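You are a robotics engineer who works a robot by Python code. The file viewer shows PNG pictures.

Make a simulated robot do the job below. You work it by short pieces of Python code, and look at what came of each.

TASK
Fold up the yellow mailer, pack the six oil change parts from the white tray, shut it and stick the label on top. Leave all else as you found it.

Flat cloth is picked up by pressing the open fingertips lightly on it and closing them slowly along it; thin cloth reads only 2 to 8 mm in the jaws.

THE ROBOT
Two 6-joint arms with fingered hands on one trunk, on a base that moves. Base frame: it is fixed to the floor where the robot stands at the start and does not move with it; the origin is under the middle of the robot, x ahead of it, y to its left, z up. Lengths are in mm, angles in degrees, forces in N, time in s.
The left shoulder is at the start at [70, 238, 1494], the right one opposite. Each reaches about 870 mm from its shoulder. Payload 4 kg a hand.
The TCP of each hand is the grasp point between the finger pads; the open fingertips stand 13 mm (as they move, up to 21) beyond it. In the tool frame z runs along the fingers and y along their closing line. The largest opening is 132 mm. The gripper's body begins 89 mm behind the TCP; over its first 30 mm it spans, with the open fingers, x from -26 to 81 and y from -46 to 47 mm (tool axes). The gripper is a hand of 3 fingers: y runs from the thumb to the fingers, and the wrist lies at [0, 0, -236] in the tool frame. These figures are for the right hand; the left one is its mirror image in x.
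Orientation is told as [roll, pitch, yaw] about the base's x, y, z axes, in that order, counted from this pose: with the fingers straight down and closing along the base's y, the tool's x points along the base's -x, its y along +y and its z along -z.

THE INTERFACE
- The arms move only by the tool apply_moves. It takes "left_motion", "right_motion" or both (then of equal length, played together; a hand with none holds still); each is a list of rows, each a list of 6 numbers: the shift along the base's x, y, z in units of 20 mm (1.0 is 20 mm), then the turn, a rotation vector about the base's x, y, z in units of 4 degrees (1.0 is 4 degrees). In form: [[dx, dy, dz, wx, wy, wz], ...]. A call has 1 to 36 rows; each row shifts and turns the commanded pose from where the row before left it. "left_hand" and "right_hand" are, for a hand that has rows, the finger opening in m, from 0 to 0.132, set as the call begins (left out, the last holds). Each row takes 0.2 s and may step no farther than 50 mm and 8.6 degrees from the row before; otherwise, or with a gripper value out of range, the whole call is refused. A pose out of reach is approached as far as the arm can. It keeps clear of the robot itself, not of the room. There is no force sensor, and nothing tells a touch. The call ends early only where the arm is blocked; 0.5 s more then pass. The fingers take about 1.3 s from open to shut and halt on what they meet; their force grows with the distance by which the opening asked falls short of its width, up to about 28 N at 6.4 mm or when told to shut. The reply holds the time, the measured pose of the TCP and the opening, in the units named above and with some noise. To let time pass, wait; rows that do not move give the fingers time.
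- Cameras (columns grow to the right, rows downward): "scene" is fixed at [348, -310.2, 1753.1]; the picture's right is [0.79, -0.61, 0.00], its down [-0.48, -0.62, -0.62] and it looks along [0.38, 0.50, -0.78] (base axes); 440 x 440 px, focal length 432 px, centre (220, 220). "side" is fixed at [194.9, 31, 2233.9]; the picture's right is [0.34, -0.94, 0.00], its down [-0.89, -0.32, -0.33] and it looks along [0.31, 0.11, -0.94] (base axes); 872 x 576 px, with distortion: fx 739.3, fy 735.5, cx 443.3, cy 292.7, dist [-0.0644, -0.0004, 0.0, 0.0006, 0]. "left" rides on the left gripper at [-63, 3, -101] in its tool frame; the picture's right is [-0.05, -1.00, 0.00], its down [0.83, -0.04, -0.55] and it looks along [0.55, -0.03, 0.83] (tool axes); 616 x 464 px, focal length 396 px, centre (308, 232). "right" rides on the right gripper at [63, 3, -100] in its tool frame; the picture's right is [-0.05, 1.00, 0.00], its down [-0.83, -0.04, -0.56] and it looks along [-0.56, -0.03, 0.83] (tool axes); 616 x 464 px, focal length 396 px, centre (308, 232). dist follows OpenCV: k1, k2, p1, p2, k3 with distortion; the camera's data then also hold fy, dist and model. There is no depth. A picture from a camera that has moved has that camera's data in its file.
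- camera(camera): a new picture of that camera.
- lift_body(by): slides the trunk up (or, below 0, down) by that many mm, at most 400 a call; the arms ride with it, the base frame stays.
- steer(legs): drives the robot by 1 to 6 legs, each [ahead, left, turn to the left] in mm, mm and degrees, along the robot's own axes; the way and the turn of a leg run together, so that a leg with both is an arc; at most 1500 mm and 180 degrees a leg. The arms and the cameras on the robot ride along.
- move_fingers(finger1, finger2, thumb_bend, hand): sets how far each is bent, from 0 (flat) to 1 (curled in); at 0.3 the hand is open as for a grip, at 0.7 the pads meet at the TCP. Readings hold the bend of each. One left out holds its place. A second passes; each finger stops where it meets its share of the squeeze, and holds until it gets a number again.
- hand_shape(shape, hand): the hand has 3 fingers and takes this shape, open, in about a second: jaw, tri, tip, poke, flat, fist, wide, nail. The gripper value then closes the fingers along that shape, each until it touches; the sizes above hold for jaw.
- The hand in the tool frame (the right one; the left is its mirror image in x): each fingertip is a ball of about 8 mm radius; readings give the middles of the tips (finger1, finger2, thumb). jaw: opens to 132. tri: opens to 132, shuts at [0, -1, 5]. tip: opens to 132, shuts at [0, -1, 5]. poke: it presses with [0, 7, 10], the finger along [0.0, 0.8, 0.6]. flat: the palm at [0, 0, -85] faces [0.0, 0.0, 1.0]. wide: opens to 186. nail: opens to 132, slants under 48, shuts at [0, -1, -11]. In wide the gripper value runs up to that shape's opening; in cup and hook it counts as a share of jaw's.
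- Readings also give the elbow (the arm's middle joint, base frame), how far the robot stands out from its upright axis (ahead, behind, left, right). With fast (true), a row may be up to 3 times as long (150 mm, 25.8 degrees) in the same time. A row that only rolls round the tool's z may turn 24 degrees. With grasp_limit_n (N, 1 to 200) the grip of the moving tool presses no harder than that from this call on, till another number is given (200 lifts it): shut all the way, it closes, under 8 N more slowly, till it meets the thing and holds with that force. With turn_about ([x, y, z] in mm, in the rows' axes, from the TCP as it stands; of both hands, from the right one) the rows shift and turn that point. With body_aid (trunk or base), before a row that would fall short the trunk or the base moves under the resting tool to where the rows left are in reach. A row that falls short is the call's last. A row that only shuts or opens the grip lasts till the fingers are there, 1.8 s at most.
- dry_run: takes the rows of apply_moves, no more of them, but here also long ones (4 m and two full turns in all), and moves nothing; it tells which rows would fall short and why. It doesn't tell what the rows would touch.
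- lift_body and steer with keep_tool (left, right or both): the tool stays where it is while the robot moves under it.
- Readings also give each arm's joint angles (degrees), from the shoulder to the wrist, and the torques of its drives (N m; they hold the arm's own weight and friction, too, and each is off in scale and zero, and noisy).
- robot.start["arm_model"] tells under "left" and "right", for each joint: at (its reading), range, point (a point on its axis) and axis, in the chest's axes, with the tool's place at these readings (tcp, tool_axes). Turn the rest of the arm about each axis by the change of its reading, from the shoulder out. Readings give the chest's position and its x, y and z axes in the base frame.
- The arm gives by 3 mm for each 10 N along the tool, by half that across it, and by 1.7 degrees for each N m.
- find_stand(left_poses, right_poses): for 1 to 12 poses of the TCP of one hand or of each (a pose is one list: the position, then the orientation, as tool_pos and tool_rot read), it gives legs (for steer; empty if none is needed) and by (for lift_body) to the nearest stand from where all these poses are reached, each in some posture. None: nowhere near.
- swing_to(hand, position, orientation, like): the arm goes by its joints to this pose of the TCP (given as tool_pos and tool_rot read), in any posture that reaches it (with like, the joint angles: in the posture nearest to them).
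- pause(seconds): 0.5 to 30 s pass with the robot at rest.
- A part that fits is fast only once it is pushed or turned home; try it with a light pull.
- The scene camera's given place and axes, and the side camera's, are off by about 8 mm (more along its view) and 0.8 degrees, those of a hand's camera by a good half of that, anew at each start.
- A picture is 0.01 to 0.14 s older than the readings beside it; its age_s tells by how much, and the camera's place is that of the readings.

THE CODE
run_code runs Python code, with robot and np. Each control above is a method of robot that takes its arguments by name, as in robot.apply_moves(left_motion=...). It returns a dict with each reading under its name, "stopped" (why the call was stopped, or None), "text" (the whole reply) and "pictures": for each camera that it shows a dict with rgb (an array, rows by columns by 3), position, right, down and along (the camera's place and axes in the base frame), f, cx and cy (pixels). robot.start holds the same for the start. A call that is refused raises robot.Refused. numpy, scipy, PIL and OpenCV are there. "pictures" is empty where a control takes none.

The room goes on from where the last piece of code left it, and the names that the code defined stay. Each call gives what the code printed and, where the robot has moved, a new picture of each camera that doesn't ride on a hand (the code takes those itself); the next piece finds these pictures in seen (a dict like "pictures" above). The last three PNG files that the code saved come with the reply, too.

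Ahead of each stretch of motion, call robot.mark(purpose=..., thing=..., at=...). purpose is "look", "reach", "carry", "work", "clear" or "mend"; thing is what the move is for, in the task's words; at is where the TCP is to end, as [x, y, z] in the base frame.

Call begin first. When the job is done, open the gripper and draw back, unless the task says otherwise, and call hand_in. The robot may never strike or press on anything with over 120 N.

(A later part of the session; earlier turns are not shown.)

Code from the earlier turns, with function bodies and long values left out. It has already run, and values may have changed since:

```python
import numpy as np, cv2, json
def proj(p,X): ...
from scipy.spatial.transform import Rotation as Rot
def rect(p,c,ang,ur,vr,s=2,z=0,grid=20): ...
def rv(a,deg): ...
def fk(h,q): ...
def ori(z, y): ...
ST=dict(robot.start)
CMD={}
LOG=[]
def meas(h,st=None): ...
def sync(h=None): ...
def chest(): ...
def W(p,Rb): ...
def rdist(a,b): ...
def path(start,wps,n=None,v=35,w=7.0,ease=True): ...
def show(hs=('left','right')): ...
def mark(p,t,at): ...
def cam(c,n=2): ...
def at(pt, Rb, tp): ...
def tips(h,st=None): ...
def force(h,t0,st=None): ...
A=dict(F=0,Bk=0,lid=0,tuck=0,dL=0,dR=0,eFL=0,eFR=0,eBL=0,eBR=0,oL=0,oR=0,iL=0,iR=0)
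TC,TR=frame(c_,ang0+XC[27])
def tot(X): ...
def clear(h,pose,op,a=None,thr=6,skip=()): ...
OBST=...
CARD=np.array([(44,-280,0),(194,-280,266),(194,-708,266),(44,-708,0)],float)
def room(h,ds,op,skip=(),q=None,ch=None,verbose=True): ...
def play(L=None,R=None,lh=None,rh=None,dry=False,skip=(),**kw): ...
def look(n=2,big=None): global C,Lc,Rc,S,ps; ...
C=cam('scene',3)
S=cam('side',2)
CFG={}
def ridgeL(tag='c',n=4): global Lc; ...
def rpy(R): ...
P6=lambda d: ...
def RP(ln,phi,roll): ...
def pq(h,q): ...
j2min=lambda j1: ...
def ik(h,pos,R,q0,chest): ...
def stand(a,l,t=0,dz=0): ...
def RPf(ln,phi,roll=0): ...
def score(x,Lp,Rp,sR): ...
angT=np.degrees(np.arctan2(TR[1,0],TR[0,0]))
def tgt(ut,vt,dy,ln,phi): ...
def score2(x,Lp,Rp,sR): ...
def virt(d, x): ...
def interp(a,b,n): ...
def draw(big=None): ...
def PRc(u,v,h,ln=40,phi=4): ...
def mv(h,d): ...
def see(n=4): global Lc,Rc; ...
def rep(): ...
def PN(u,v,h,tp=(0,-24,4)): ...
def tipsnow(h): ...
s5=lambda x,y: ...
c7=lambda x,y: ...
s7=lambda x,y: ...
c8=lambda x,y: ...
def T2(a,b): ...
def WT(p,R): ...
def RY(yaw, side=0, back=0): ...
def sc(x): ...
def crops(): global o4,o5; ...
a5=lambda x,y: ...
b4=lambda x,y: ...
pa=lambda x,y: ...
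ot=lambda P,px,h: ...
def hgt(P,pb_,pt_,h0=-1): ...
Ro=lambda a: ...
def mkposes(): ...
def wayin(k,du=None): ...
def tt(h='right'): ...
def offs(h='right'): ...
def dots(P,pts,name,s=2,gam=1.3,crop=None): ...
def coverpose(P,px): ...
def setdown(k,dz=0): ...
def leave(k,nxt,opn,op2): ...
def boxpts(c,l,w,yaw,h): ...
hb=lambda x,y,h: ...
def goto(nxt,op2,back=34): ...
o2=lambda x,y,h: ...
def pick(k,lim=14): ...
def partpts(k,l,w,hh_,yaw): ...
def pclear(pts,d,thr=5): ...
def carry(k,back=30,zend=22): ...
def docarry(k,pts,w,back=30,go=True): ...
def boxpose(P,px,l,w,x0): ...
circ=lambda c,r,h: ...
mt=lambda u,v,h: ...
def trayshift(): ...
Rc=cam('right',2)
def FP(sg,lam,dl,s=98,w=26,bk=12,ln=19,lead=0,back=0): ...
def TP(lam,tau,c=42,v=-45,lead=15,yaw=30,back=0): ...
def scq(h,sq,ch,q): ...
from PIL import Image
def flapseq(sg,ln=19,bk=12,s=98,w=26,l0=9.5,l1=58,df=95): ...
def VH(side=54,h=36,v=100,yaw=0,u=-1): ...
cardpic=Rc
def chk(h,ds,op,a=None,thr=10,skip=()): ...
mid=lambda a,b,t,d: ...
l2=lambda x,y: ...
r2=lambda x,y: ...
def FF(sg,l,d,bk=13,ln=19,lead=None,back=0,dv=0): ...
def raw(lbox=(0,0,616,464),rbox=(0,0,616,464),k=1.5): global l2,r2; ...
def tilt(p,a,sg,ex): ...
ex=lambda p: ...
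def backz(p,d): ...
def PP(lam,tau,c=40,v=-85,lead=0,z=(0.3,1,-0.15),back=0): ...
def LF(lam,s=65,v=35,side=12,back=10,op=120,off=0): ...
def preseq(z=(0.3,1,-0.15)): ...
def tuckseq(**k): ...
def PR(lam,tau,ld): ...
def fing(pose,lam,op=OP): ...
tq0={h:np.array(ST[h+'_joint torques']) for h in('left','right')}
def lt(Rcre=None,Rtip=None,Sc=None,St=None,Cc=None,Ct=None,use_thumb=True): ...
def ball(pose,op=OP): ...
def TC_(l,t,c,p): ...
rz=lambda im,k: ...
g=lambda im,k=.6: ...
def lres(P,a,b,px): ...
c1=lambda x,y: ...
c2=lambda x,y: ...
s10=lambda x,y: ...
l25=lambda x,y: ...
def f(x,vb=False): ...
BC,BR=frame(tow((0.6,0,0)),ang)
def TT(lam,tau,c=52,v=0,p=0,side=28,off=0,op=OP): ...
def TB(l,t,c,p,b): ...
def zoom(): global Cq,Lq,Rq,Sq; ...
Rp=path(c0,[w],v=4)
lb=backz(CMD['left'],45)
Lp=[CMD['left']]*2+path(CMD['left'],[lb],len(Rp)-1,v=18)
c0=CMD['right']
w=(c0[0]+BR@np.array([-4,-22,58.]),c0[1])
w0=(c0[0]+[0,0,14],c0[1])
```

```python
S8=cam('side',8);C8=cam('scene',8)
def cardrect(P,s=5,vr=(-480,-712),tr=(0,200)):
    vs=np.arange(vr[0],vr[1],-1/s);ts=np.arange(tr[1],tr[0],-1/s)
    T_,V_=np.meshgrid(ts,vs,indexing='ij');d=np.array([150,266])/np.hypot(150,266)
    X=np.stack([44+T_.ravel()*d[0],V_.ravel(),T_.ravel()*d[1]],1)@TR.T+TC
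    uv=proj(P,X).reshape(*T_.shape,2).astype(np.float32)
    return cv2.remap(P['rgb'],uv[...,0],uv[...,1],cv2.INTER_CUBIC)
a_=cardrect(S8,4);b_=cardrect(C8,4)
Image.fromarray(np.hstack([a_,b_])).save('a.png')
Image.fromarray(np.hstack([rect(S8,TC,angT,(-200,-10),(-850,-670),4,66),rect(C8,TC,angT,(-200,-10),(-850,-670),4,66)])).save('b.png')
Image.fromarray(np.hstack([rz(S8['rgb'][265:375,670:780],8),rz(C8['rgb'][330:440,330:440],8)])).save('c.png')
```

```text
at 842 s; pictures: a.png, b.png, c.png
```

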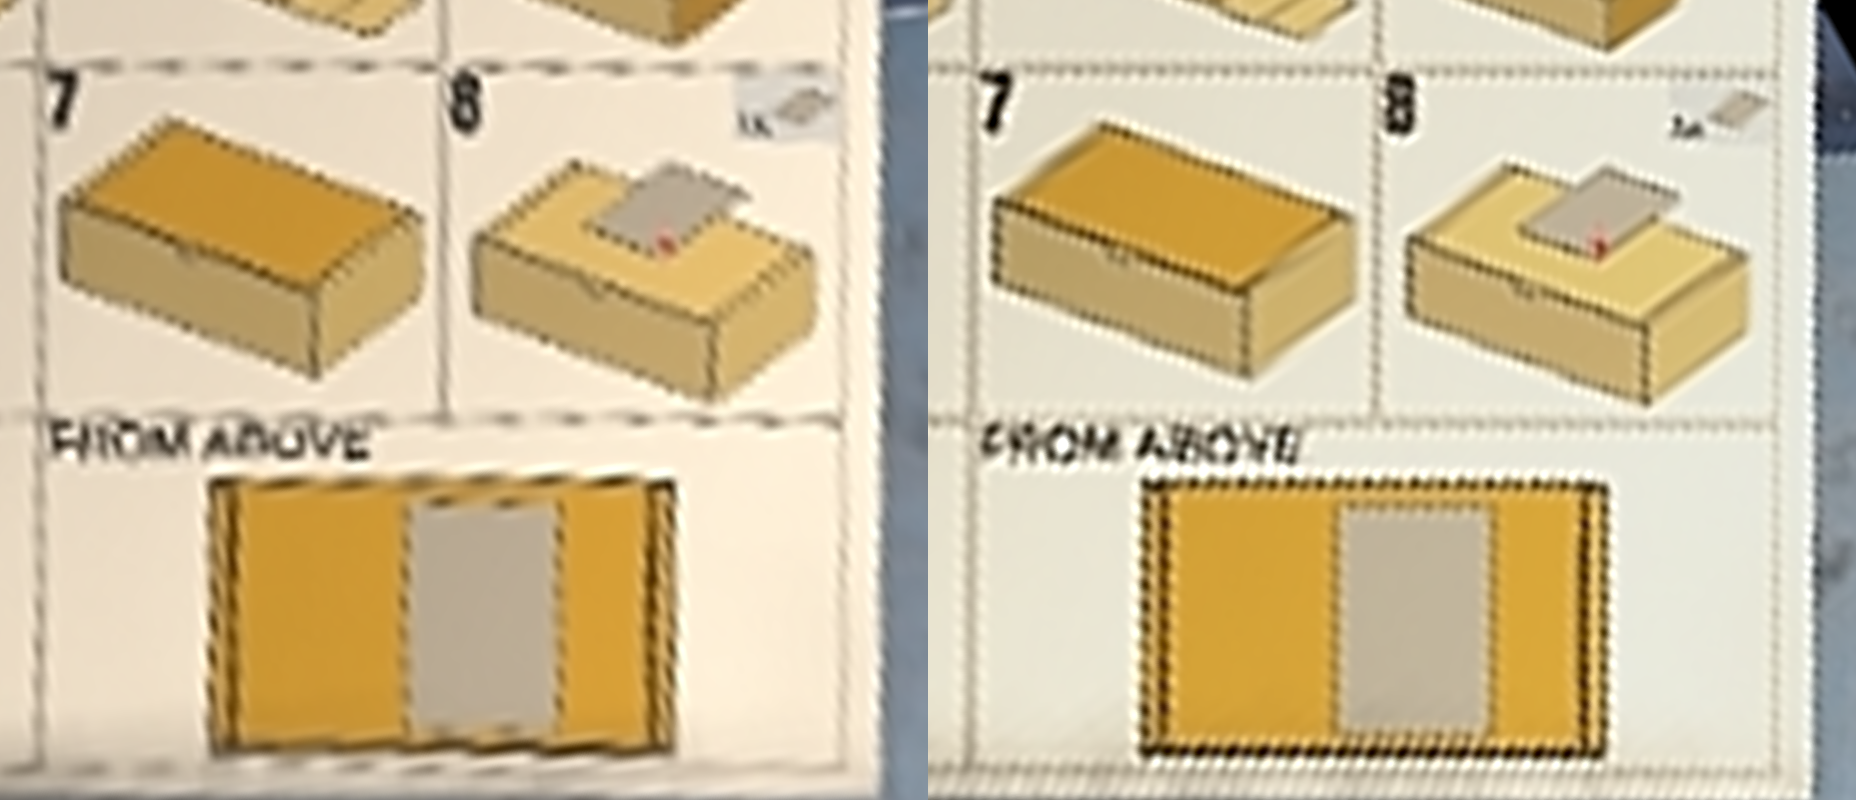

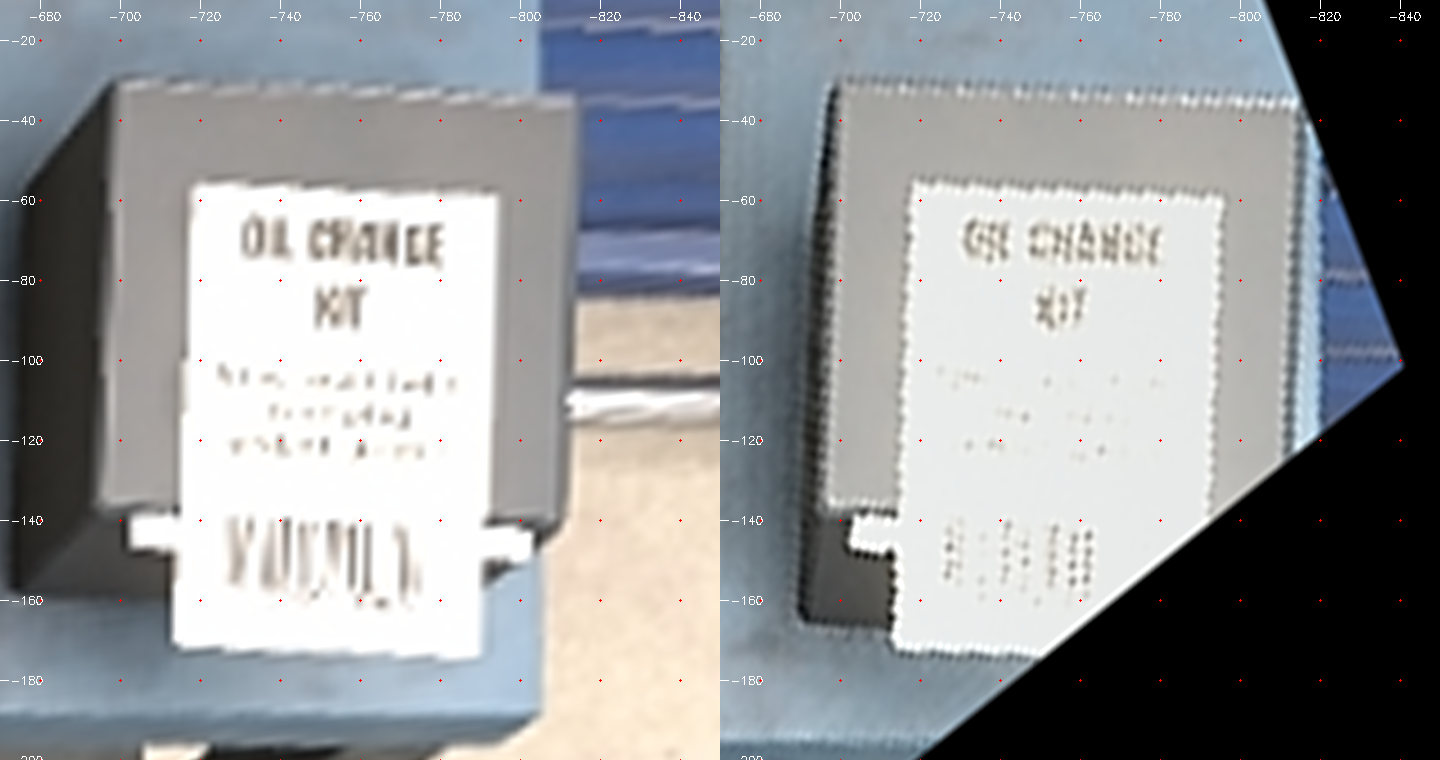

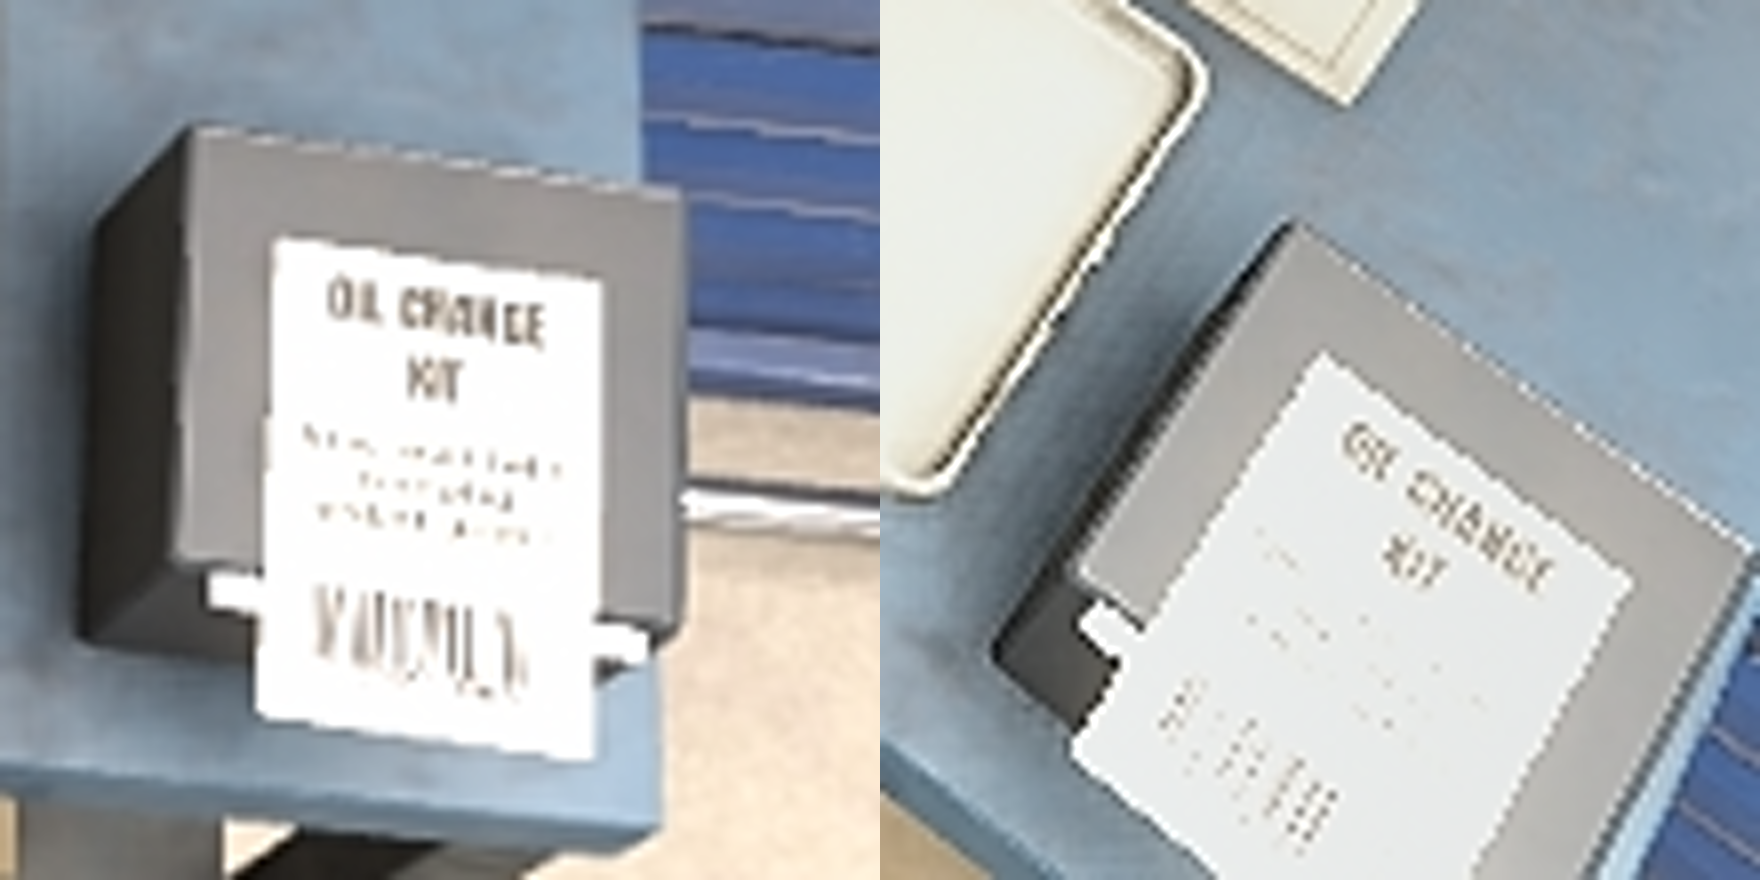

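```python
LB0=np.array([-115.,-754,66]);LY=-2.5
def Gr(psi,dep=14,vy=0):
    # tool pose in label frame (pinch point = tool (0,-0.5,4.5))
    R=ori((np.cos(np.radians(psi)),np.sin(np.radians(psi)),0),(0,0,1))
    return np.array([-58+dep,vy,0])-R@np.array([0,-0.5,4.5]),R
def lab_pick(d=(0,0,0),tilt=0):
    return WT(LB0+np.array(d,float),rv((0,0,1),LY)@rv((0,1,0),tilt))
def lab_place(th,lift=0,du=0,v=-20,u=3,h=69.5):
    R=rv((0,1,0),th)   # far end down
    far=np.array([u+58+du,v,h+lift]);return W(far-R@np.array([58,0,0]),R)
def comp(Lp,g):return Lp[0]+Lp[1]@g[0],Lp[1]@g[1]
q0=np.array(ST['right_joint angles'])
print(robot.start['arm_model']['right'].keys() if isinstance(robot.start['arm_model']['right'],dict) else '')
for psi in (0,10,20,30,40):
    g=Gr(psi)
    for st in ((0,0,0,0),(0,0,0,-100),(-80,0,0,-100),(0,-100,0,0),(0,100,0,0)):
        ch=stand(*st)
        o1,Q1=scq('right',[backz(comp(lab_pick(),g),60),comp(lab_pick(),g)],ch,np.array([0,30,0,90,0,0,0.]))
        o2,Q2=scq('right',[comp(lab_place(14),g),comp(lab_place(14,0,-50),g)],ch,np.array([0,10,0,90,0,0,0.]))
        print(psi,st,o1,Q1[-1],o2,Q2[0])
```

```text
dict_keys(['at', 'range', 'point', 'axis', 'slides', 'tcp', 'tool_axes'])
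0 (0, 0, 0, 0) [22, 19] [-22.  45.   0.  59.  36.  44.  18.] [-13, -13] [-12. -23.   0.  95.  -2.  -6. -20.]
0 (0, 0, 0, -100) [0, 18] [-48.  70.   0.  85.  81.  50.  -4.] [-13, -13] [-12. -23.   0. 113.  12. -26. -33.]
0 (-80, 0, 0, -100) [24, 27] [-24.  57.   0.  77.  61.  30.   1.] [-13, -13] [  3. -23.   0.  98. -12. -24. -10.]
0 (0, -100, 0, 0) [26, 29] [-30.  39.   0.  80.  50.  38.  -5.] [-13, -13] [  -7.  -23.    0.   81.  112.  -10. -135.]
0 (0, 100, 0, 0) [4, -6] [ 9. 45.  0. 11.  3. 63. 43.] [2, 0] [-12.  -8.   0. 101. -10. -12.   2.]
10 (0, 0, 0, 0) [15, 13] [-16.  45.   0.  47.  16.  54.  35.] [-9, -12] [-12. -19.   0.  98.  30. -14. -48.]
10 (0, 0, 0, -100) [3, 22] [-44.  68.   0.  76.  59.  50.  15.] [-13, -13] [-12. -23.   0. 115.  17. -31. -38.]
10 (-80, 0, 0, -100) [26, 23] [-20.  58.   0.  67.  31.  36.  30.] [-10, -13] [  3. -20.   0. 101.   4. -29. -22.]
10 (0, -100, 0, 0) [27, 25] [-29.  42.   0.  73.  31.  42.  15.] [-13, -13] [ -8. -23.   0.  86.  71. -15. -93.]
10 (0, 100, 0, 0) [-6, -6] [ 9. 47.  0. 11. -5. 67. 49.] [10, 9] [-12.   0.   0. 101.  33. -15. -32.]
20 (0, 0, 0, 0) [3, 0] [ 1. 45.  0. 22. -6. 73. 47.] [-1, -3] [-10. -11.   0.  98.  50. -22. -59.]
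20 (0, 0, 0, -100) [16, 21] [-35.  65.   0.  64.  34.  55.  35.] [-6, -11] [-10. -16.   0. 115.  28. -37. -39.]
20 (-80, 0, 0, -100) [19, 16] [-11.  56.   0.  54.   6.  49.  51.] [-2, -5] [  5. -12.   0. 100.  26. -34. -32.]
20 (0, -100, 0, 0) [22, 21] [-25.  44.   0.  64.  14.  51.  31.] [-13, -13] [ -8. -23.   0.  90.  57. -22. -78.]
20 (0, 100, 0, 0) [-7, -8] [  9.  50.   0.  11. -12.  70.  52.] [18, 18] [-10.   8.   0.  98.  64. -20. -54.]
30 (0, 0, 0, 0) [-6, -6] [ 10.  46.   0.  11. -19.  82.  50.] [6, 5] [ -7.  -4.   0.  95.  66. -30. -67.]
30 (0, 0, 0, -100) [12, 13] [-20.  60.   0.  48.   8.  67.  52.] [5, 3] [ -7.  -5.   0. 113.  44. -41. -41.]
30 (-80, 0, 0, -100) [6, 5] [  7.  53.   0.  32. -17.  69.  62.] [6, 5] [  7.  -4.   0.  97.  45. -39. -41.]
30 (0, -100, 0, 0) [14, 15] [-17.  45.   0.  52.  -2.  63.  43.] [-11, -13] [ -7. -20.   0.  91.  56. -29. -74.]
30 (0, 100, 0, 0) [-12, -11] [  9.  52.   0.  11. -18.  74.  55.] [24, 25] [ -7.  14.   0.  93.  86. -29. -69.]
40 (0, 0, 0, 0) [-8, -6] [ 11.  48.   0.  11. -26.  86.  52.] [12, 12] [ -3.   2.   0.  90.  80. -39. -73.]
40 (0, 0, 0, -100) [-6, -6] [ 15.  54.   0.  11. -27.  95.  60.] [13, 13] [ -3.   3.   0. 108.  61. -45. -47.]
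40 (-80, 0, 0, -100) [-6, -6] [ 26.  52.   0.  11. -36.  85.  62.] [12, 12] [ 11.   3.   0.  91.  63. -45. -51.]
40 (0, -100, 0, 0) [0, 5] [ -3.  44.   0.  32. -18.  80.  50.] [-4, -6] [ -3. -14.   0.  88.  66. -38. -76.]
40 (0, 100, 0, 0) [-16, -15] [ 10.  53.   0.  11. -25.  77.  57.] [28, 30] [ -3.  18.   0.  86.  99. -40. -78.]
at 842 s; pictures: none, as the robot has not moved
```

```python
def LP(u,v,off=0,side=55,yaw=0,h=69.5):
    R=rv((0,0,1),yaw)@ori((0,-np.sin(np.radians(side)),-np.cos(np.radians(side))),(1,0,0))
    T=np.array([(12,8,5),(-12,8,5),(0,-9,4.)]);i=(T@R.T)[:,2].argmin()
    return at((u,v,h+8+off),R,T[i])
ql=np.array(ST['left_joint angles']);print(ql)
for dz in (-60,-100,-140,-180):
    ch=stand(0,0,0,dz)
    for psi in (26,30,34):
        g=Gr(psi,13)
        o1,Q1=scq('right',[backz(comp(lab_pick(),g),70),comp(lab_pick(),g),comp(lab_pick((-20,0,50)),g)],ch,np.array([0,30,0,90,0,0,0.]))
        o2,Q2=scq('right',[comp(lab_place(14,30),g),comp(lab_place(14),g),backz(comp(lab_place(14),g),40)],ch,np.array([0,10,0,90,30,-30,-30.]))
        print(dz,psi,o1,Q1[1],o2,Q2[1])
    for side in (45,55,65):
        o,Q=scq('left',[LP(50,0,30,side),LP(50,0,0,side),LP(50,-20,0,side),LP(-45,5,0,side)],ch,ql);print('   left',side,o,Q[1])
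for th in (11,12,13,14,15,16):
    print(th,clear('right',comp(lab_place(th),Gr(30,13)),0.5,thr=12))
print([ (l['right_width'],l['right_fingertips']) for l in LOG if 'right_width' in l and l['right_width']<2.5][-6:])
print(CFG)
```

```text
[ 39.6   0.6   0.   44.2  50.8 -84.2  -3.4]
-60 26 [9, 10, 20] [-14.  54.   0.  42.   3.  67.  50.] [1, 2, 5] [ -9.  -8.   0. 108.  45. -34. -47.]
-60 30 [2, 5, 16] [-6. 53.  0. 32. -7. 76. 54.] [5, 5, 9] [ -8.  -4.   0. 106.  51. -36. -50.]
-60 34 [-6, -6, 13] [ 12.  51.   0.  11. -23.  89.  55.] [8, 9, 14] [ -6.  -1.   0. 105.  58. -38. -52.]
   left 45 [-4, -6, -6, -10] [ 67. -15.   0.  11.  40. -71.   0.]
   left 55 [-6, -6, -6, -10] [ 64. -12.   0.  11.  52. -72.  -7.]
   left 65 [-6, -6, -6, -10] [ 61. -10.   0.  11.  63. -72. -13.]
-100 26 [16, 17, 0] [-27.  62.   0.  56.  19.  62.  46.] [-1, 0, 4] [ -8.  -9.   0. 114.  37. -40. -40.]
-100 30 [12, 13, 14] [-20.  60.   0.  49.   9.  67.  52.] [4, 5, 9] [ -7.  -5.   0. 113.  44. -41. -41.]
-100 34 [5, 9, 18] [-12.  58.   0.  40.  -2.  75.  57.] [8, 8, 14] [ -6.  -1.   0. 111.  51. -43. -43.]
   left 45 [4, 0, -6, -10] [ 65. -15.   0.  22.  38. -79.   6.]
   left 55 [4, -3, -6, -10] [ 65. -12.   0.  15.  51. -77.  -2.]
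   left 65 [-1, -6, -6, -10] [ 65. -10.   0.  11.  63. -76. -10.]
-140 26 [1, 22, -4] [-44.  75.   0.  65.  41.  62.  37.] [-2, -1, 3] [ -7. -11.   0. 120.  32. -46. -34.]
-140 30 [16, 19, -3] [-35.  71.   0.  59.  28.  65.  45.] [3, 4, 9] [ -5.  -6.   0. 119.  38. -47. -34.]
-140 34 [12, 15, -2] [-27.  67.   0.  52.  15.  69.  53.] [8, 8, 15] [ -4.  -2.   0. 117.  45. -48. -36.]
   left 45 [5, 5, 3, -7] [ 63. -16.   0.  32.  37. -86.  12.]
   left 55 [7, 5, 3, -4] [ 60. -13.   0.  32.  48. -84.   7.]
   left 65 [6, 2, -1, -1] [ 60. -10.   0.  26.  60. -82.  -0.]
-180 26 [-3, -2, -7] [-64.  90.   0.  67.  66.  75.  30.] [-4, -3, 1] [ -4. -12.   0. 125.  27. -53. -30.]
-180 30 [-2, -1, -6] [-63.  90.   0.  64.  61.  76.  34.] [2, 3, 9] [ -2.  -7.   0. 123.  34. -53. -29.]
-180 34 [0, 15, -5] [-51.  83.   0.  61.  45.  73.  42.] [8, 8, 15] [ -1.  -2.   0. 122.  41. -53. -29.]
   left 45 [5, 4, 3, -7] [ 64. -16.   0.  37.  37. -91.  16.]
   left 55 [7, 7, 5, -4] [ 61. -13.   0.  39.  48. -89.  13.]
   left 65 [9, 7, 6, -1] [ 59. -11.   0.  36.  59. -86.   8.]
11 ['F:T1 -2', 'lid:T1 -1', 'tuck:T1 -1']
12 ['F:T1 -1', 'lid:T1 1', 'tuck:T1 1']
13 ['F:T1 1', 'lid:T1 3', 'tuck:T1 3']
14 ['F:T1 3', 'lid:T1 5', 'tuck:T1 5']
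15 ['F:T1 5', 'lid:T1 6', 'tuck:T1 6']
16 ['F:T1 7', 'lid:T1 8', 'tuck:T1 8']
[(0.1, [[12.4, 10.6, 5.2], [-12.5, 4.3, 6.1], [-0.7, -6.4, 3.9]]), (0.1, [[12.4, 10.6, 5.2], [-12.5, 4.3, 6.1], [-0.7, -6.4, 3.9]]), (0.1, [[12.4, 10.6, 5.2], [-12.5, 4.3, 6.1], [-0.7, -6.4, 3.9]]), (0.1, [[12.4, 10.6, 5.2], [-12.5, 4.3, 6.1], [-0.7, -6.4, 3.9]]), (0.1, [[12.4, 10.6, 5.2], [-12.5, 4.3, 6.1], [-0.7, -6.4, 3.9]]), (0.1, [[11.4, 8.0, 4.7], [-12.1, 7.5, 5.2], [-0.1, -5.8, 3.4]])]
{}
at 842 s; pictures: none, as the robot has not moved
```

```python
import time,itertools
t0=time.time();res=[]
for a,l,t,dz,psi in itertools.product((0,40,80),(-40,0,40),(0,),(-70,-100,-130),(24,30,34)):
    ch=stand(a,l,t,dz);g=Gr(psi,13)
    o1,Q1=scq('right',[backz(comp(lab_pick(),g),50),comp(lab_pick(),g),comp(lab_pick((-10,0,30)),g)],ch,np.array([-20,60,0,55,15,65,45.]))
    o2,Q2=scq('right',[comp(lab_place(14,20),g),comp(lab_place(14),g)],ch,np.array([-7,-5,0,113,44,-41,-41.]))
    o3,Q3=scq('left',[LP(48,0,25,50),LP(48,0,0,50)],ch,np.array([60,-13,0,32,48,-84,7.]))
    res.append((min(o1+o2+o3),a,l,t,dz,psi,o1,o2,o3,Q1[1],Q2[1],Q3[1]))
res.sort(key=lambda x:-x[0])
for r_ in res[:12]:print(r_)
print(time.time()-t0)
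print(robot.start['arm_model']['right']['range'])
print({k:ST[k] for k in ST if 'stand' in k or 'heading' in k})
```

```text
(5, 0, 0, 0, -130, 34, [12, 14, 18], [8, 8], [6, 5], array([-23.,  65.,   0.,  50.,  10.,  70.,  54.]), array([ -4.,  -2.,   0., 116.,  47., -46., -37.]), array([ 60., -14.,   0.,  32.,  42., -85.,   9.]))
(4, 0, 0, 0, -130, 30, [17, 17, 11], [4, 4], [6, 5], array([-31.,  68.,   0.,  57.,  22.,  65.,  47.]), array([ -6.,  -6.,   0., 117.,  40., -46., -36.]), array([ 60., -14.,   0.,  32.,  42., -85.,   9.]))
(1, 0, 0, 0, -100, 30, [12, 13, 18], [4, 5], [5, 1], array([-20.,  60.,   0.,  49.,   9.,  67.,  52.]), array([ -7.,  -5.,   0., 113.,  44., -41., -41.]), array([ 62., -14.,   0.,  24.,  44., -80.,   4.]))
(1, 0, 0, 0, -100, 34, [7, 9, 15], [8, 8], [5, 1], array([-12.,  58.,   0.,  40.,  -2.,  75.,  57.]), array([ -6.,  -1.,   0., 111.,  51., -43., -43.]), array([ 62., -14.,   0.,  24.,  44., -80.,   4.]))
(1, 40, 0, 0, -70, 30, [8, 10, 16], [4, 4], [1, 1], array([-21.,  57.,   0.,  43.,   7.,  74.,  50.]), array([-15.,  -5.,   0., 115.,  50., -38., -49.]), array([ 46., -15.,   0.,  47.,  39., -86.,   9.]))
(1, 40, 0, 0, -100, 30, [14, 15, 16], [3, 4], [1, 1], array([-32.,  63.,   0.,  53.,  20.,  70.,  46.]), array([-14.,  -6.,   0., 119.,  45., -42., -43.]), array([ 46., -16.,   0.,  52.,  38., -90.,  12.]))
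(1, 40, 0, 0, -100, 34, [8, 12, 17], [8, 8], [1, 1], array([-24.,  61.,   0.,  45.,   9.,  76.,  52.]), array([-13.,  -2.,   0., 118.,  51., -43., -44.]), array([ 46., -16.,   0.,  52.,  38., -90.,  12.]))
(0, 40, 0, 0, -130, 34, [14, 16, 0], [8, 8], [1, 1], array([-37.,  69.,   0.,  54.,  24.,  74.,  47.]), array([-12.,  -2.,   0., 122.,  47., -46., -38.]), array([ 47., -16.,   0.,  56.,  38., -94.,  16.]))
(-1, 0, -40, 0, -70, 34, [12, 13, 18], [-1, 0], [5, 0], array([-17.,  55.,   0.,  48.,   1.,  69.,  51.]), array([ -6., -10.,   0., 106.,  50., -41., -53.]), array([ 60., -10.,   0.,  23.,  46., -80.,  -0.]))
(-1, 40, 0, 0, -70, 34, [-1, 5, 12], [8, 8], [1, 1], array([-11.,  55.,   0.,  32.,  -4.,  82.,  54.]), array([-13.,  -1.,   0., 113.,  57., -39., -51.]), array([ 46., -15.,   0.,  47.,  39., -86.,   9.]))
(-1, 40, 0, 0, -130, 30, [13, 19, -1], [2, 3], [1, 1], array([-45.,  73.,   0.,  60.,  36.,  70.,  40.]), array([-13.,  -7.,   0., 124.,  40., -46., -38.]), array([ 47., -16.,   0.,  56.,  38., -94.,  16.]))
(-2, 0, -40, 0, -100, 34, [16, 18, 22], [-2, -1], [8, 6], array([-27.,  62.,   0.,  57.,  12.,  65.,  48.]), array([ -6., -11.,   0., 111.,  45., -45., -48.]), array([ 58., -10.,   0.,  33.,  44., -86.,   5.]))
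31.06183934211731
[[-66.0, 170.0], [-23.0, 147.0], [0.0, 0.0], [2.0, 144.0], [-164.0, 164.0], [-115.0, 115.0], [-172.0, 172.0]]
{'robot x, y, heading': [23.7, 77.2, 23.2], 'stands out': [724.0, 247.0, 298.0, 293.0]}
at 842 s; pictures: none, as the robot has not moved
```

```python
sync()
PSI=32;g=Gr(PSI,13);ch2=stand(0,0,0,-130)
pick=comp(lab_pick(),g);pre=backz(pick,55)
preH=(pre[0]+[0,0,130],pre[1])
w1=mid(CMD['right'],preH,.3,(-25,0,25))
Rp=path(CMD['right'],[w1,preH],v=42,w=7)
print(len(Rp));print(scq('right',Rp,chest(),np.array(ST['right_joint angles'])))
chk('right',Rp,90,thr=25)
print(play(None,Rp,rh=40,dry=True))
print(scq('left',[CMD['left']],ch2,ql));room('left',[CMD['left']],170,ch=ch2)
qq=np.array([-27,66,0,53,15,68,50.])
room('right',[pre,pick],40,q=qq,ch=ch2)
q_,e,m=ik('right',*pick,qq,ch2);print(q_,tot(ch2[0]+ch2[1]@fk('right',q_)[2][3]))
```

```text
16
([12, 15, 20, 29, 26, 25, -2, -6, -9, -11, -12, -12, -12, -9, -6, -10], array([[  25.,    1.,    0.,   90.,   34., -102.,   10.],
       [  19.,    8.,    0.,   99.,   39., -100.,   10.],
       [  13.,   16.,    0.,  107.,   46.,  -95.,   11.],
       [   7.,   28.,    0.,  113.,   55.,  -86.,   13.],
       [  -2.,   43.,    0.,  118.,   64.,  -70.,   14.],
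       [ -15.,   63.,    0.,  119.,   74.,  -46.,   14.],
       [ -33.,   90.,    0.,  117.,   91.,  -13.,    9.],
       [ -38.,   90.,    0.,  110.,  158.,  -10.,  -63.],
       [ -35.,   83.,    0.,   99.,  164.,  -22.,  -78.],
       [ -31.,   77.,    0.,   87.,  164.,  -38.,  -85.],
       [ -26.,   72.,    0.,   74.,  164.,  -53.,  -93.],
       [ -20.,   67.,    0.,   61.,  164.,  -66., -100.],
       [ -13.,   63.,    0.,   47.,  164.,  -77., -107.],
       [  -5.,   60.,    0.,   31.,  164.,  -88., -113.],
       [   4.,   58.,    0.,   16.,  164.,  -96., -118.],
       [  14.,   57.,    0.,    2.,  158., -102., -121.]]))
right []
right room {}
right rows 16 ik err 74.8 margin 0 maxstep 72 end q [  14.   57.    0.    2.  158. -102. -121.] [(6, 12), (7, 36), (8, 55), (9, 67), (10, 74), (11, 75), (12, 69), (13, 57)]
right hand would fall short: row 7, 8, 9, 10, 11, 12, 13, 14, 15, 16 (row 7: the arm can't take that pose from this posture; short by 16.0 mm and 2.0 degrees; another posture of the arm reaches the last pose; with body_aid the robot looks for a place from which the rows are in reach)

False
([16], array([[ 40.,   1.,   0.,  67.,  52., -99.,  15.]]))
left room {}
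right room {'disp': (-10, 'T2', 1)}
[-27.1  66.3   0.   53.5  16.2  67.4  51. ] [-570.2 -708.1  250.4]
at 842 s; pictures: scene, side
```

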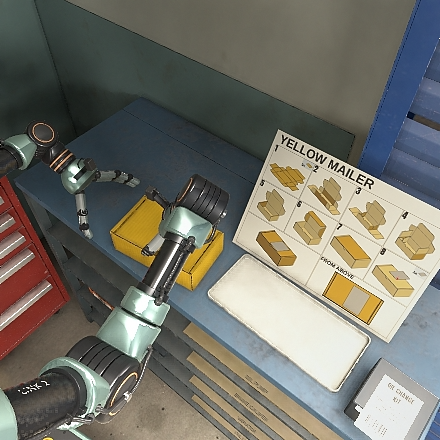

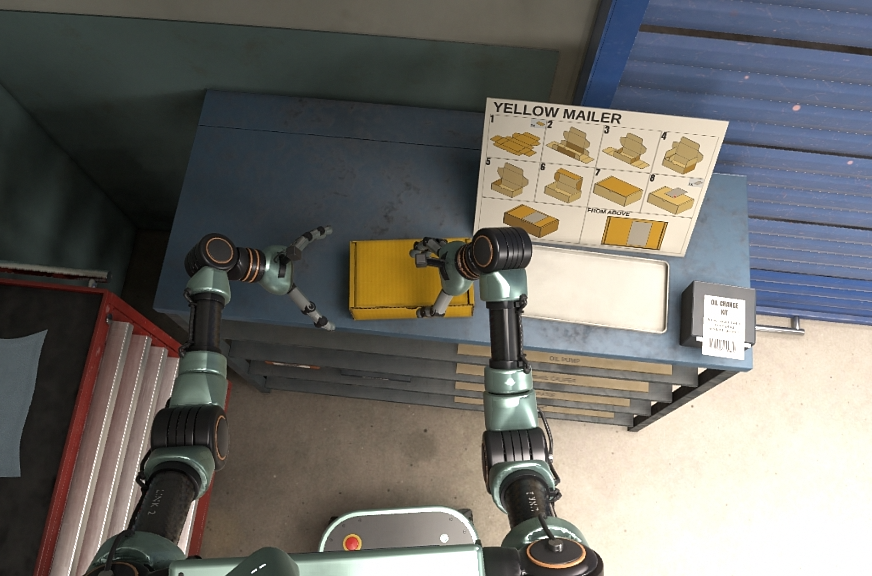

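```python
def fkw(h,q,ch):
    p,R,_=fk(h,q);return ch[0]+ch[1]@p,ch[1]@R
qn,e,m=ik('right',*CMD['right'],np.array(ST['right_joint angles']),chest());print(qn,e)
qp,e,m=ik('right',*preH,qq,chest());print(qp,e,m)
for t in np.linspace(0,1,11):
    q=qn*(1-t)+qp*t;p,R=fkw('right',q,chest());print(round(t,1),q.round(),tot(p).round(),(TR.T@R[:,2]).round(2),(TR.T@R[:,1]).round(2))
```

```text
[  27.9   -1.1    0.    84.4   31.5 -102.3    9.8] 1.9993287701413174e-12
[-36.2  68.4   0.   50.5  23.9  75.3  48.1] 2.052356398960101e-13 29.791891085828873
0.0 [  28.   -1.    0.   84.   31. -102.   10.] [-110. -199.  132.] [ 0.   0.5 -0.8] [1.  0.1 0.1]
0.1 [ 21.   6.   0.  81.  31. -85.  14.] [ -76. -268.   59.] [ 0.2  0.5 -0.9] [ 1.  -0.1  0.2]
0.2 [ 15.  13.   0.  78.  30. -67.  17.] [ -57. -356.   -0.] [ 0.4  0.3 -0.8] [ 0.9 -0.3  0.3]
0.3 [  9.  20.   0.  74.  29. -49.  21.] [ -53. -455.  -39.] [ 0.6  0.2 -0.8] [ 0.8 -0.4  0.5]
0.4 [  2.  27.   0.  71.  28. -31.  25.] [ -61. -554.  -53.] [ 0.7  0.  -0.7] [ 0.7 -0.4  0.6]
0.5 [ -4.  34.   0.  67.  28. -14.  29.] [ -78. -644.  -43.] [ 0.8 -0.1 -0.6] [ 0.5 -0.4  0.8]
0.6 [-11.  41.   0.  64.  27.   4.  33.] [ -99. -716.  -11.] [ 0.9 -0.1 -0.4] [ 0.4 -0.3  0.9]
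0.7 [-17.  48.   0.  61.  26.  22.  37.] [-123. -765.   36.] [ 1.  -0.1 -0.3] [ 0.3 -0.2  0.9]
0.8 [-23.  55.   0.  57.  25.  40.  40.] [-149. -789.   90.] [ 1.   0.1 -0.1] [ 0.1 -0.1  1. ]
0.9 [-30.  61.   0.  54.  25.  58.  44.] [-178. -793.  144.] [ 1.   0.3 -0.1] [ 0.1 -0.   1. ]
1.0 [-36.  68.   0.  51.  24.  75.  48.] [-212. -781.  196.] [ 0.9  0.5 -0. ] [-0. -0.  1.]
at 842 s; pictures: none, as the robot has not moved
```

```python
from scipy.optimize import least_squares
def jpath(h,qa,qb,ch,n,bump=(0,0,0),wr=None):
    pa=fkw(h,qa,ch)[0];pb=fkw(h,qb,ch)[0];sp=np.ones(n);sp[0]=sp[-1]=.5;s=np.cumsum(sp)/sp.sum();q=qa.copy();out=[];Q=[]
    for t in s:
        tw=wr(t) if wr else t
        q[4:]=qa[4:]*(1-tw)+qb[4:]*tw;tg=pa*(1-t)+pb*t+TR@np.array(bump,float)*np.sin(np.pi*t)
        def f(x):
            qq_=q.copy();qq_[[0,1,3]]=x;return fkw(h,qq_,ch)[0]-tg
        r=least_squares(f,q[[0,1,3]]);q[[0,1,3]]=r.x;out.append(fkw(h,q,ch));Q.append(np.r_[q,np.abs(r.fun).max()])
    return out,np.array(Q)
for bump in((0,0,0),(40,0,0),(60,0,-20)):
    Rp,Q=jpath('right',qn,qp,chest(),17,bump);print(bump)
    pv=CMD['right']
    for p,q in zip(Rp,Q):
        print(q.round(),tot(p[0]).round(),(TR.T@p[1][:,2]).round(2),round(rdist(pv[1],p[1]),1));pv=p
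    room('right',Rp,90)
```

```text
(0, 0, 0)
[ 21.   1.   0.  95.  31. -97.  11.   0.] [-113. -218.  134.] [ 0.2  0.5 -0.8] 8.8
[ 10.   5.   0. 108.  31. -86.  13.   0.] [-120. -254.  138.] [ 0.4  0.5 -0.8] 13.1
[  1.  11.   0. 116.  30. -75.  16.   0.] [-126. -290.  142.] [ 0.6  0.5 -0.7] 10.0
[ -6.  18.   0. 121.  30. -63.  18.   0.] [-132. -327.  146.] [ 0.7  0.4 -0.6] 8.2
[-13.  28.   0. 123.  29. -52.  21.   0.] [-139. -363.  150.] [ 0.7  0.4 -0.6] 7.7
[-19.  40.   0. 124.  29. -41.  23.   0.] [-145. -399.  154.] [ 0.8  0.3 -0.6] 9.1
[-26.  59.   0. 123.  28. -30.  25.   0.] [-151. -436.  158.] [ 0.8  0.3 -0.6] 14.1
[-40. 106.   0. 121.  28. -19.  28.   1.] [-157. -471.  161.] [ 0.6  0.3 -0.8] 44.1
[-40.  96.   0. 114.  27.  -8.  30.  19.] [-144. -496.  147.] [ 0.6  0.4 -0.7] 15.5
[-41.  88.   0. 106.  27.   3.  33.  33.] [-136. -526.  138.] [ 0.7  0.4 -0.6] 11.7
[-42.  83.   0.  98.  27.  14.  35.  41.] [-133. -562.  133.] [ 0.7  0.5 -0.5] 8.8
[-42.  80.   0.  90.  26.  25.  37.  45.] [-136. -601.  133.] [ 0.8  0.5 -0.4] 6.6
[-43.  78.   0.  82.  26.  36.  40.  44.] [-144. -643.  139.] [ 0.8  0.5 -0.3] 5.0
[-43.  77.   0.  74.  25.  48.  42.  37.] [-157. -685.  150.] [ 0.8  0.5 -0.3] 3.9
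[-44.  77.   0.  65.  25.  59.  45.  25.] [-176. -726.  166.] [ 0.8  0.5 -0.2] 3.1
[-45.  77.   0.  56.  24.  70.  47.   8.] [-201. -764.  187.] [ 0.8  0.6 -0.2] 2.8
[-54.  87.   0.  51.  24.  75.  48.   0.] [-212. -781.  196.] [ 0.7  0.6 -0.4] 13.2
right room {'tray': (36, 'Ttip', 11), 'disp': (16, 'Ttip', 13)}
(40, 0, 0)
[ 21.   1.   0.  94.  31. -97.  11.   0.] [-110. -218.  134.] [ 0.2  0.5 -0.8] 8.5
[ 12.   5.   0. 106.  31. -86.  13.   0.] [-108. -254.  138.] [ 0.4  0.5 -0.8] 13.1
[  4.  11.   0. 112.  30. -75.  16.   0.] [-107. -290.  142.] [ 0.6  0.5 -0.7] 10.2
[ -2.  17.   0. 116.  30. -63.  18.   0.] [-107. -327.  146.] [ 0.7  0.4 -0.6] 8.5
[ -8.  25.   0. 118.  29. -52.  21.   0.] [-108. -363.  150.] [ 0.7  0.3 -0.6] 7.5
[-13.  34.   0. 118.  29. -41.  23.   0.] [-110. -399.  154.] [ 0.8  0.3 -0.5] 7.2
[-19.  45.   0. 118.  28. -30.  25.   0.] [-113. -436.  158.] [ 0.8  0.3 -0.5] 8.3
[-26.  61.   0. 116.  28. -19.  28.   0.] [-118. -472.  162.] [ 0.8  0.3 -0.5] 12.0
[-38.  95.   0. 112.  27.  -8.  30.   2.] [-122. -507.  164.] [ 0.7  0.4 -0.7] 31.1
[-38.  88.   0. 104.  27.   3.  33.  15.] [-115. -537.  156.] [ 0.7  0.4 -0.6] 11.1
[-39.  84.   0.  97.  27.  14.  35.  24.] [-114. -570.  151.] [ 0.8  0.5 -0.5] 8.6
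[-40.  81.   0.  89.  26.  25.  37.  30.] [-119. -607.  150.] [ 0.8  0.5 -0.4] 6.6
[-41.  79.   0.  81.  26.  36.  40.  31.] [-130. -646.  152.] [ 0.8  0.5 -0.3] 5.0
[-42.  78.   0.  73.  25.  48.  42.  28.] [-148. -687.  160.] [ 0.8  0.5 -0.3] 3.7
[-43.  77.   0.  65.  25.  59.  45.  19.] [-171. -726.  172.] [ 0.8  0.5 -0.2] 2.8
[-45.  77.   0.  56.  24.  70.  47.   6.] [-199. -764.  189.] [ 0.8  0.6 -0.2] 2.4
[-54.  87.   0.  51.  24.  75.  48.   0.] [-212. -781.  196.] [ 0.7  0.6 -0.4] 13.4
right room {'disp': (25, 'Ttip', 13)}
(60, 0, -20)
[ 22.   1.   0.  93.  31. -97.  11.   0.] [-108. -218.  132.] [ 0.2  0.5 -0.8] 8.1
[ 13.   5.   0. 103.  31. -86.  13.   0.] [-102. -254.  132.] [ 0.4  0.5 -0.8] 12.6
[  6.  10.   0. 109.  30. -75.  16.   0.] [ -98. -290.  133.] [ 0.5  0.5 -0.7] 10.0
[  0.  16.   0. 112.  30. -63.  18.   0.] [ -94. -327.  133.] [ 0.7  0.4 -0.7] 8.4
[ -5.  22.   0. 113.  29. -52.  21.   0.] [ -92. -363.  135.] [ 0.7  0.3 -0.6] 7.3
[-10.  29.   0. 113.  29. -41.  23.   0.] [ -92. -399.  137.] [ 0.8  0.3 -0.5] 6.6
[-15.  37.   0. 112.  28. -30.  25.   0.] [ -94. -436.  139.] [ 0.8  0.3 -0.5] 6.4
[-20.  47.   0. 110.  28. -19.  28.   0.] [ -98. -472.  142.] [ 0.9  0.3 -0.4] 6.9
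[-26.  58.   0. 107.  27.  -8.  30.   0.] [-104. -509.  146.] [ 0.9  0.3 -0.4] 8.8
[-36.  81.   0. 103.  27.   3.  33.   0.] [-113. -545.  151.] [ 0.8  0.4 -0.5] 19.8
[-39.  84.   0.  96.  27.  14.  35.   9.] [-114. -577.  148.] [ 0.8  0.4 -0.5] 2.6
[-40.  81.   0.  89.  26.  25.  37.  16.] [-119. -612.  148.] [ 0.8  0.5 -0.4] 6.7
[-41.  79.   0.  81.  26.  36.  40.  19.] [-131. -650.  151.] [ 0.8  0.5 -0.3] 5.2
[-42.  78.   0.  73.  25.  48.  42.  18.] [-148. -688.  159.] [ 0.8  0.5 -0.3] 3.9
[-43.  77.   0.  65.  25.  59.  45.  14.] [-171. -726.  172.] [ 0.8  0.5 -0.2] 3.0
[-45.  77.   0.  56.  24.  70.  47.   4.] [-199. -764.  189.] [ 0.8  0.6 -0.2] 2.5
[-54.  87.   0.  51.  24.  75.  48.   0.] [-212. -781.  196.] [ 0.7  0.6 -0.4] 13.4
right room {'disp': (25, 'Ttip', 13)}
at 842 s; pictures: none, as the robot has not moved
```

```python
IDX=[0,1,3,4,5,6]
def optpath(h,qa,qb,ch,n,hmin=125,umax=-45,j2max=70,wl=.05,extra=None,init=None):
    pa,Ra=fkw(h,qa,ch);pb,Rb=fkw(h,qb,ch);sp=np.ones(n);sp[0]=sp[-1]=.5;s=np.r_[0,np.cumsum(sp)/sp.sum()]
    K=5;Bm=np.array([np.sin(np.pi*(k+1)*s) for k in range(K)]).T
    def Qs(x):
        Q=qa[None]*(1-s[:,None])+qb[None]*s[:,None];Q[:,IDX]+=Bm@x.reshape(K,6);return Q
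    def f(x):
        Q=Qs(x);P=[fkw(h,q,ch) for q in Q];X=np.array([p[0] for p in P]);Xt=tot(X);line=pa*(1-s[:,None])+pb*s[:,None]
        dR=np.array([Rot.from_matrix(P[i+1][1]@P[i][1].T).as_rotvec() for i in range(n)])*57.3
        r=[np.diff(Q[1:-1,IDX],2,axis=0).ravel()*1.0,np.diff(X[1:-1],2,axis=0).ravel()*.3,(X-line).ravel()*wl,dR.ravel()*.6,
           np.maximum(0,np.linalg.norm(dR,axis=1)-7.8)*8,np.maximum(0,np.linalg.norm(np.diff(X,axis=0),axis=1)-46)*2,
           np.maximum(0,Q[:,1]-j2max)*3,np.maximum(0,hmin-Xt[:,2])*1,np.maximum(0,Xt[:,0]-umax)*1,np.maximum(0,np.array([j2min(q[0])+3-q[1] for q in Q]))*3]
        if extra:r.append(extra(s,P,Q))
        return np.concatenate(r)
    x0=np.zeros((K,6));x0[0,2]=30
    r=least_squares(f,x0.ravel() if init is None else init,max_nfev=25);Q=Qs(r.x)[1:]
    return [fkw(h,q,ch) for q in Q],Q
def pr(h,Rp,Q):
    pv=CMD[h]
    for p,q in zip(Rp,Q):
        print(q.round(),tot(p[0]).round(),(TR.T@p[1][:,2]).round(2),(TR.T@p[1][:,1]).round(2),round(rdist(pv[1],p[1]),1),round(np.linalg.norm(pv[0]-p[0])));pv=p
t0=time.time();Rp,Q=optpath('right',qn,qp,chest(),18);print(time.time()-t0);pr('right',Rp,Q)
chk('right',Rp,90,thr=25)
print(play(None,Rp,rh=40,dry=True))
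```

```text
4.912945508956909
[ 24.   2.   0.  89.  34. -99.  10.] [-109. -218.  129.] [ 0.1  0.6 -0.8] [1.  0.1 0.2] 4.2 19
[ 17.   8.   0.  97.  40. -91.  10.] [-111. -254.  128.] [ 0.2  0.6 -0.8] [0.9 0.1 0.3] 7.8 36
[ 10.  15.   0. 104.  45. -83.  10.] [-118. -287.  130.] [ 0.3  0.6 -0.8] [0.9 0.  0.4] 7.3 34
[  3.  23.   0. 109.  49. -72.  10.] [-124. -320.  133.] [ 0.5  0.6 -0.7] [ 0.9 -0.   0.5] 7.0 34
[ -5.  31.   0. 113.  52. -60.  11.] [-129. -353.  135.] [ 0.5  0.5 -0.7] [ 0.8 -0.1  0.6] 6.7 33
[-12.  39.   0. 115.  53. -46.  13.] [-133. -384.  136.] [ 0.6  0.5 -0.6] [ 0.7 -0.1  0.7] 6.3 31
[-19.  47.   0. 115.  54. -33.  15.] [-135. -414.  137.] [ 0.7  0.5 -0.5] [ 0.7 -0.1  0.8] 5.9 30
[-25.  54.   0. 114.  53. -19.  17.] [-138. -444.  138.] [ 0.8  0.5 -0.5] [ 0.6 -0.1  0.8] 5.6 30
[-31.  60.   0. 111.  52.  -5.  19.] [-140. -474.  138.] [ 0.8  0.4 -0.4] [ 0.5 -0.1  0.9] 5.4 31
[-36.  64.   0. 106.  49.   8.  22.] [-143. -507.  139.] [ 0.8  0.4 -0.3] [ 0.4 -0.1  0.9] 5.2 33
[-40.  67.   0. 101.  47.  20.  25.] [-147. -542.  141.] [ 0.9  0.4 -0.3] [ 0.3 -0.1  0.9] 5.0 35
[-42.  69.   0.  95.  43.  31.  29.] [-153. -579.  145.] [ 0.9  0.4 -0.2] [ 0.3 -0.1  1. ] 4.7 37
[-44.  70.   0.  88.  40.  41.  32.] [-162. -616.  151.] [ 0.9  0.5 -0.1] [ 0.2 -0.1  1. ] 4.2 38
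[-44.  70.   0.  80.  36.  50.  36.] [-171. -653.  159.] [ 0.9  0.5 -0.1] [ 0.1 -0.1  1. ] 3.7 39
[-43.  70.   0.  72.  33.  58.  39.] [-181. -691.  168.] [ 0.9  0.5 -0. ] [ 0.1 -0.1  1. ] 3.2 40
[-40.  69.   0.  64.  29.  65.  43.] [-192. -728.  179.] [ 0.9  0.5 -0. ] [ 0. -0.  1.] 2.8 40
[-38.  69.   0.  55.  26.  72.  46.] [-204. -764.  191.] [ 0.9  0.5 -0. ] [ 0. -0.  1.] 2.4 40
[-36.  68.   0.  51.  24.  75.  48.] [-212. -781.  196.] [ 0.9  0.5 -0. ] [-0. -0.  1.] 1.0 19
right []
right room {'disp': (34, 'Ttip', 14)}
right rows 18 ik err 0.0 margin 13 maxstep 14 end q [-36.  68.   0.  51.  24.  75.  48.] []
every row is in reach

True
at 842 s; pictures: scene, side
```

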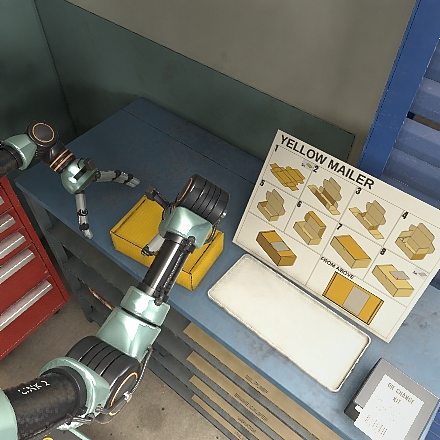

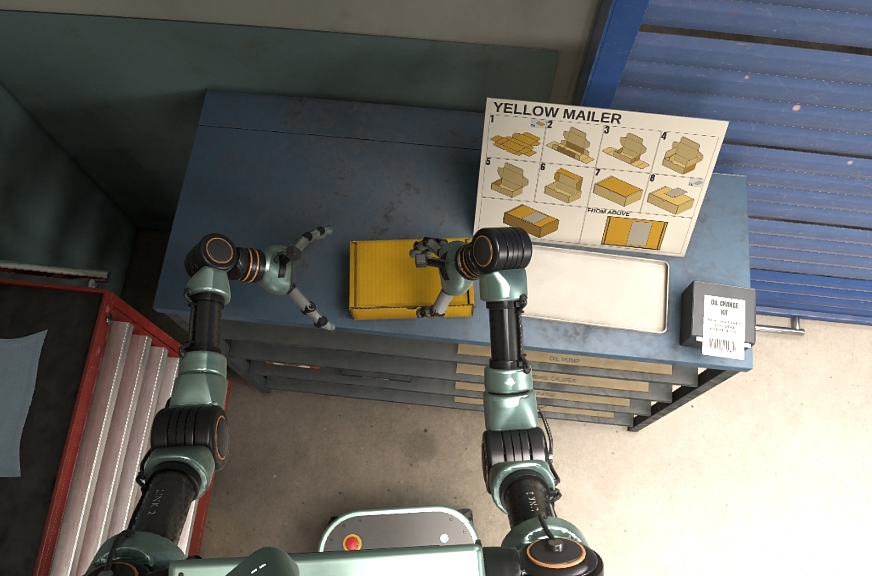

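```python
mark('reach','label',pick[0])
play(None,Rp,rh=36)
show(('right',));print(tt('right'))
look(3)
def raw2():
    Image.fromarray(rz(Rc['rgb'],2)).save('a.png')
    Image.fromarray(np.hstack([rz(S['rgb'][136:576,432:872],2),rz(C['rgb'],2)])).save('b.png')
import os
raw2();os.remove('c.png')
```

```text
right box pos [-215.8 -586.4  193.9] meas-cmd [ 3.2 -0.6 -2.6] rot dev [ 0.3  0.1 -0.1] w 35.6 wide q [-37.9, 69.4, 0.0, 52.0, 26.1, 74.7, 47.3] tq [0.8, 14.98, -0.13, -0.75, 0.56, 0.64, -0.06]
[[-209.7 -767.9  220.3]
 [-196.8 -789.3  220.1]
 [-204.4 -780.3  166.9]]
at 846 s; pictures: scene, side, a.png, b.png
```

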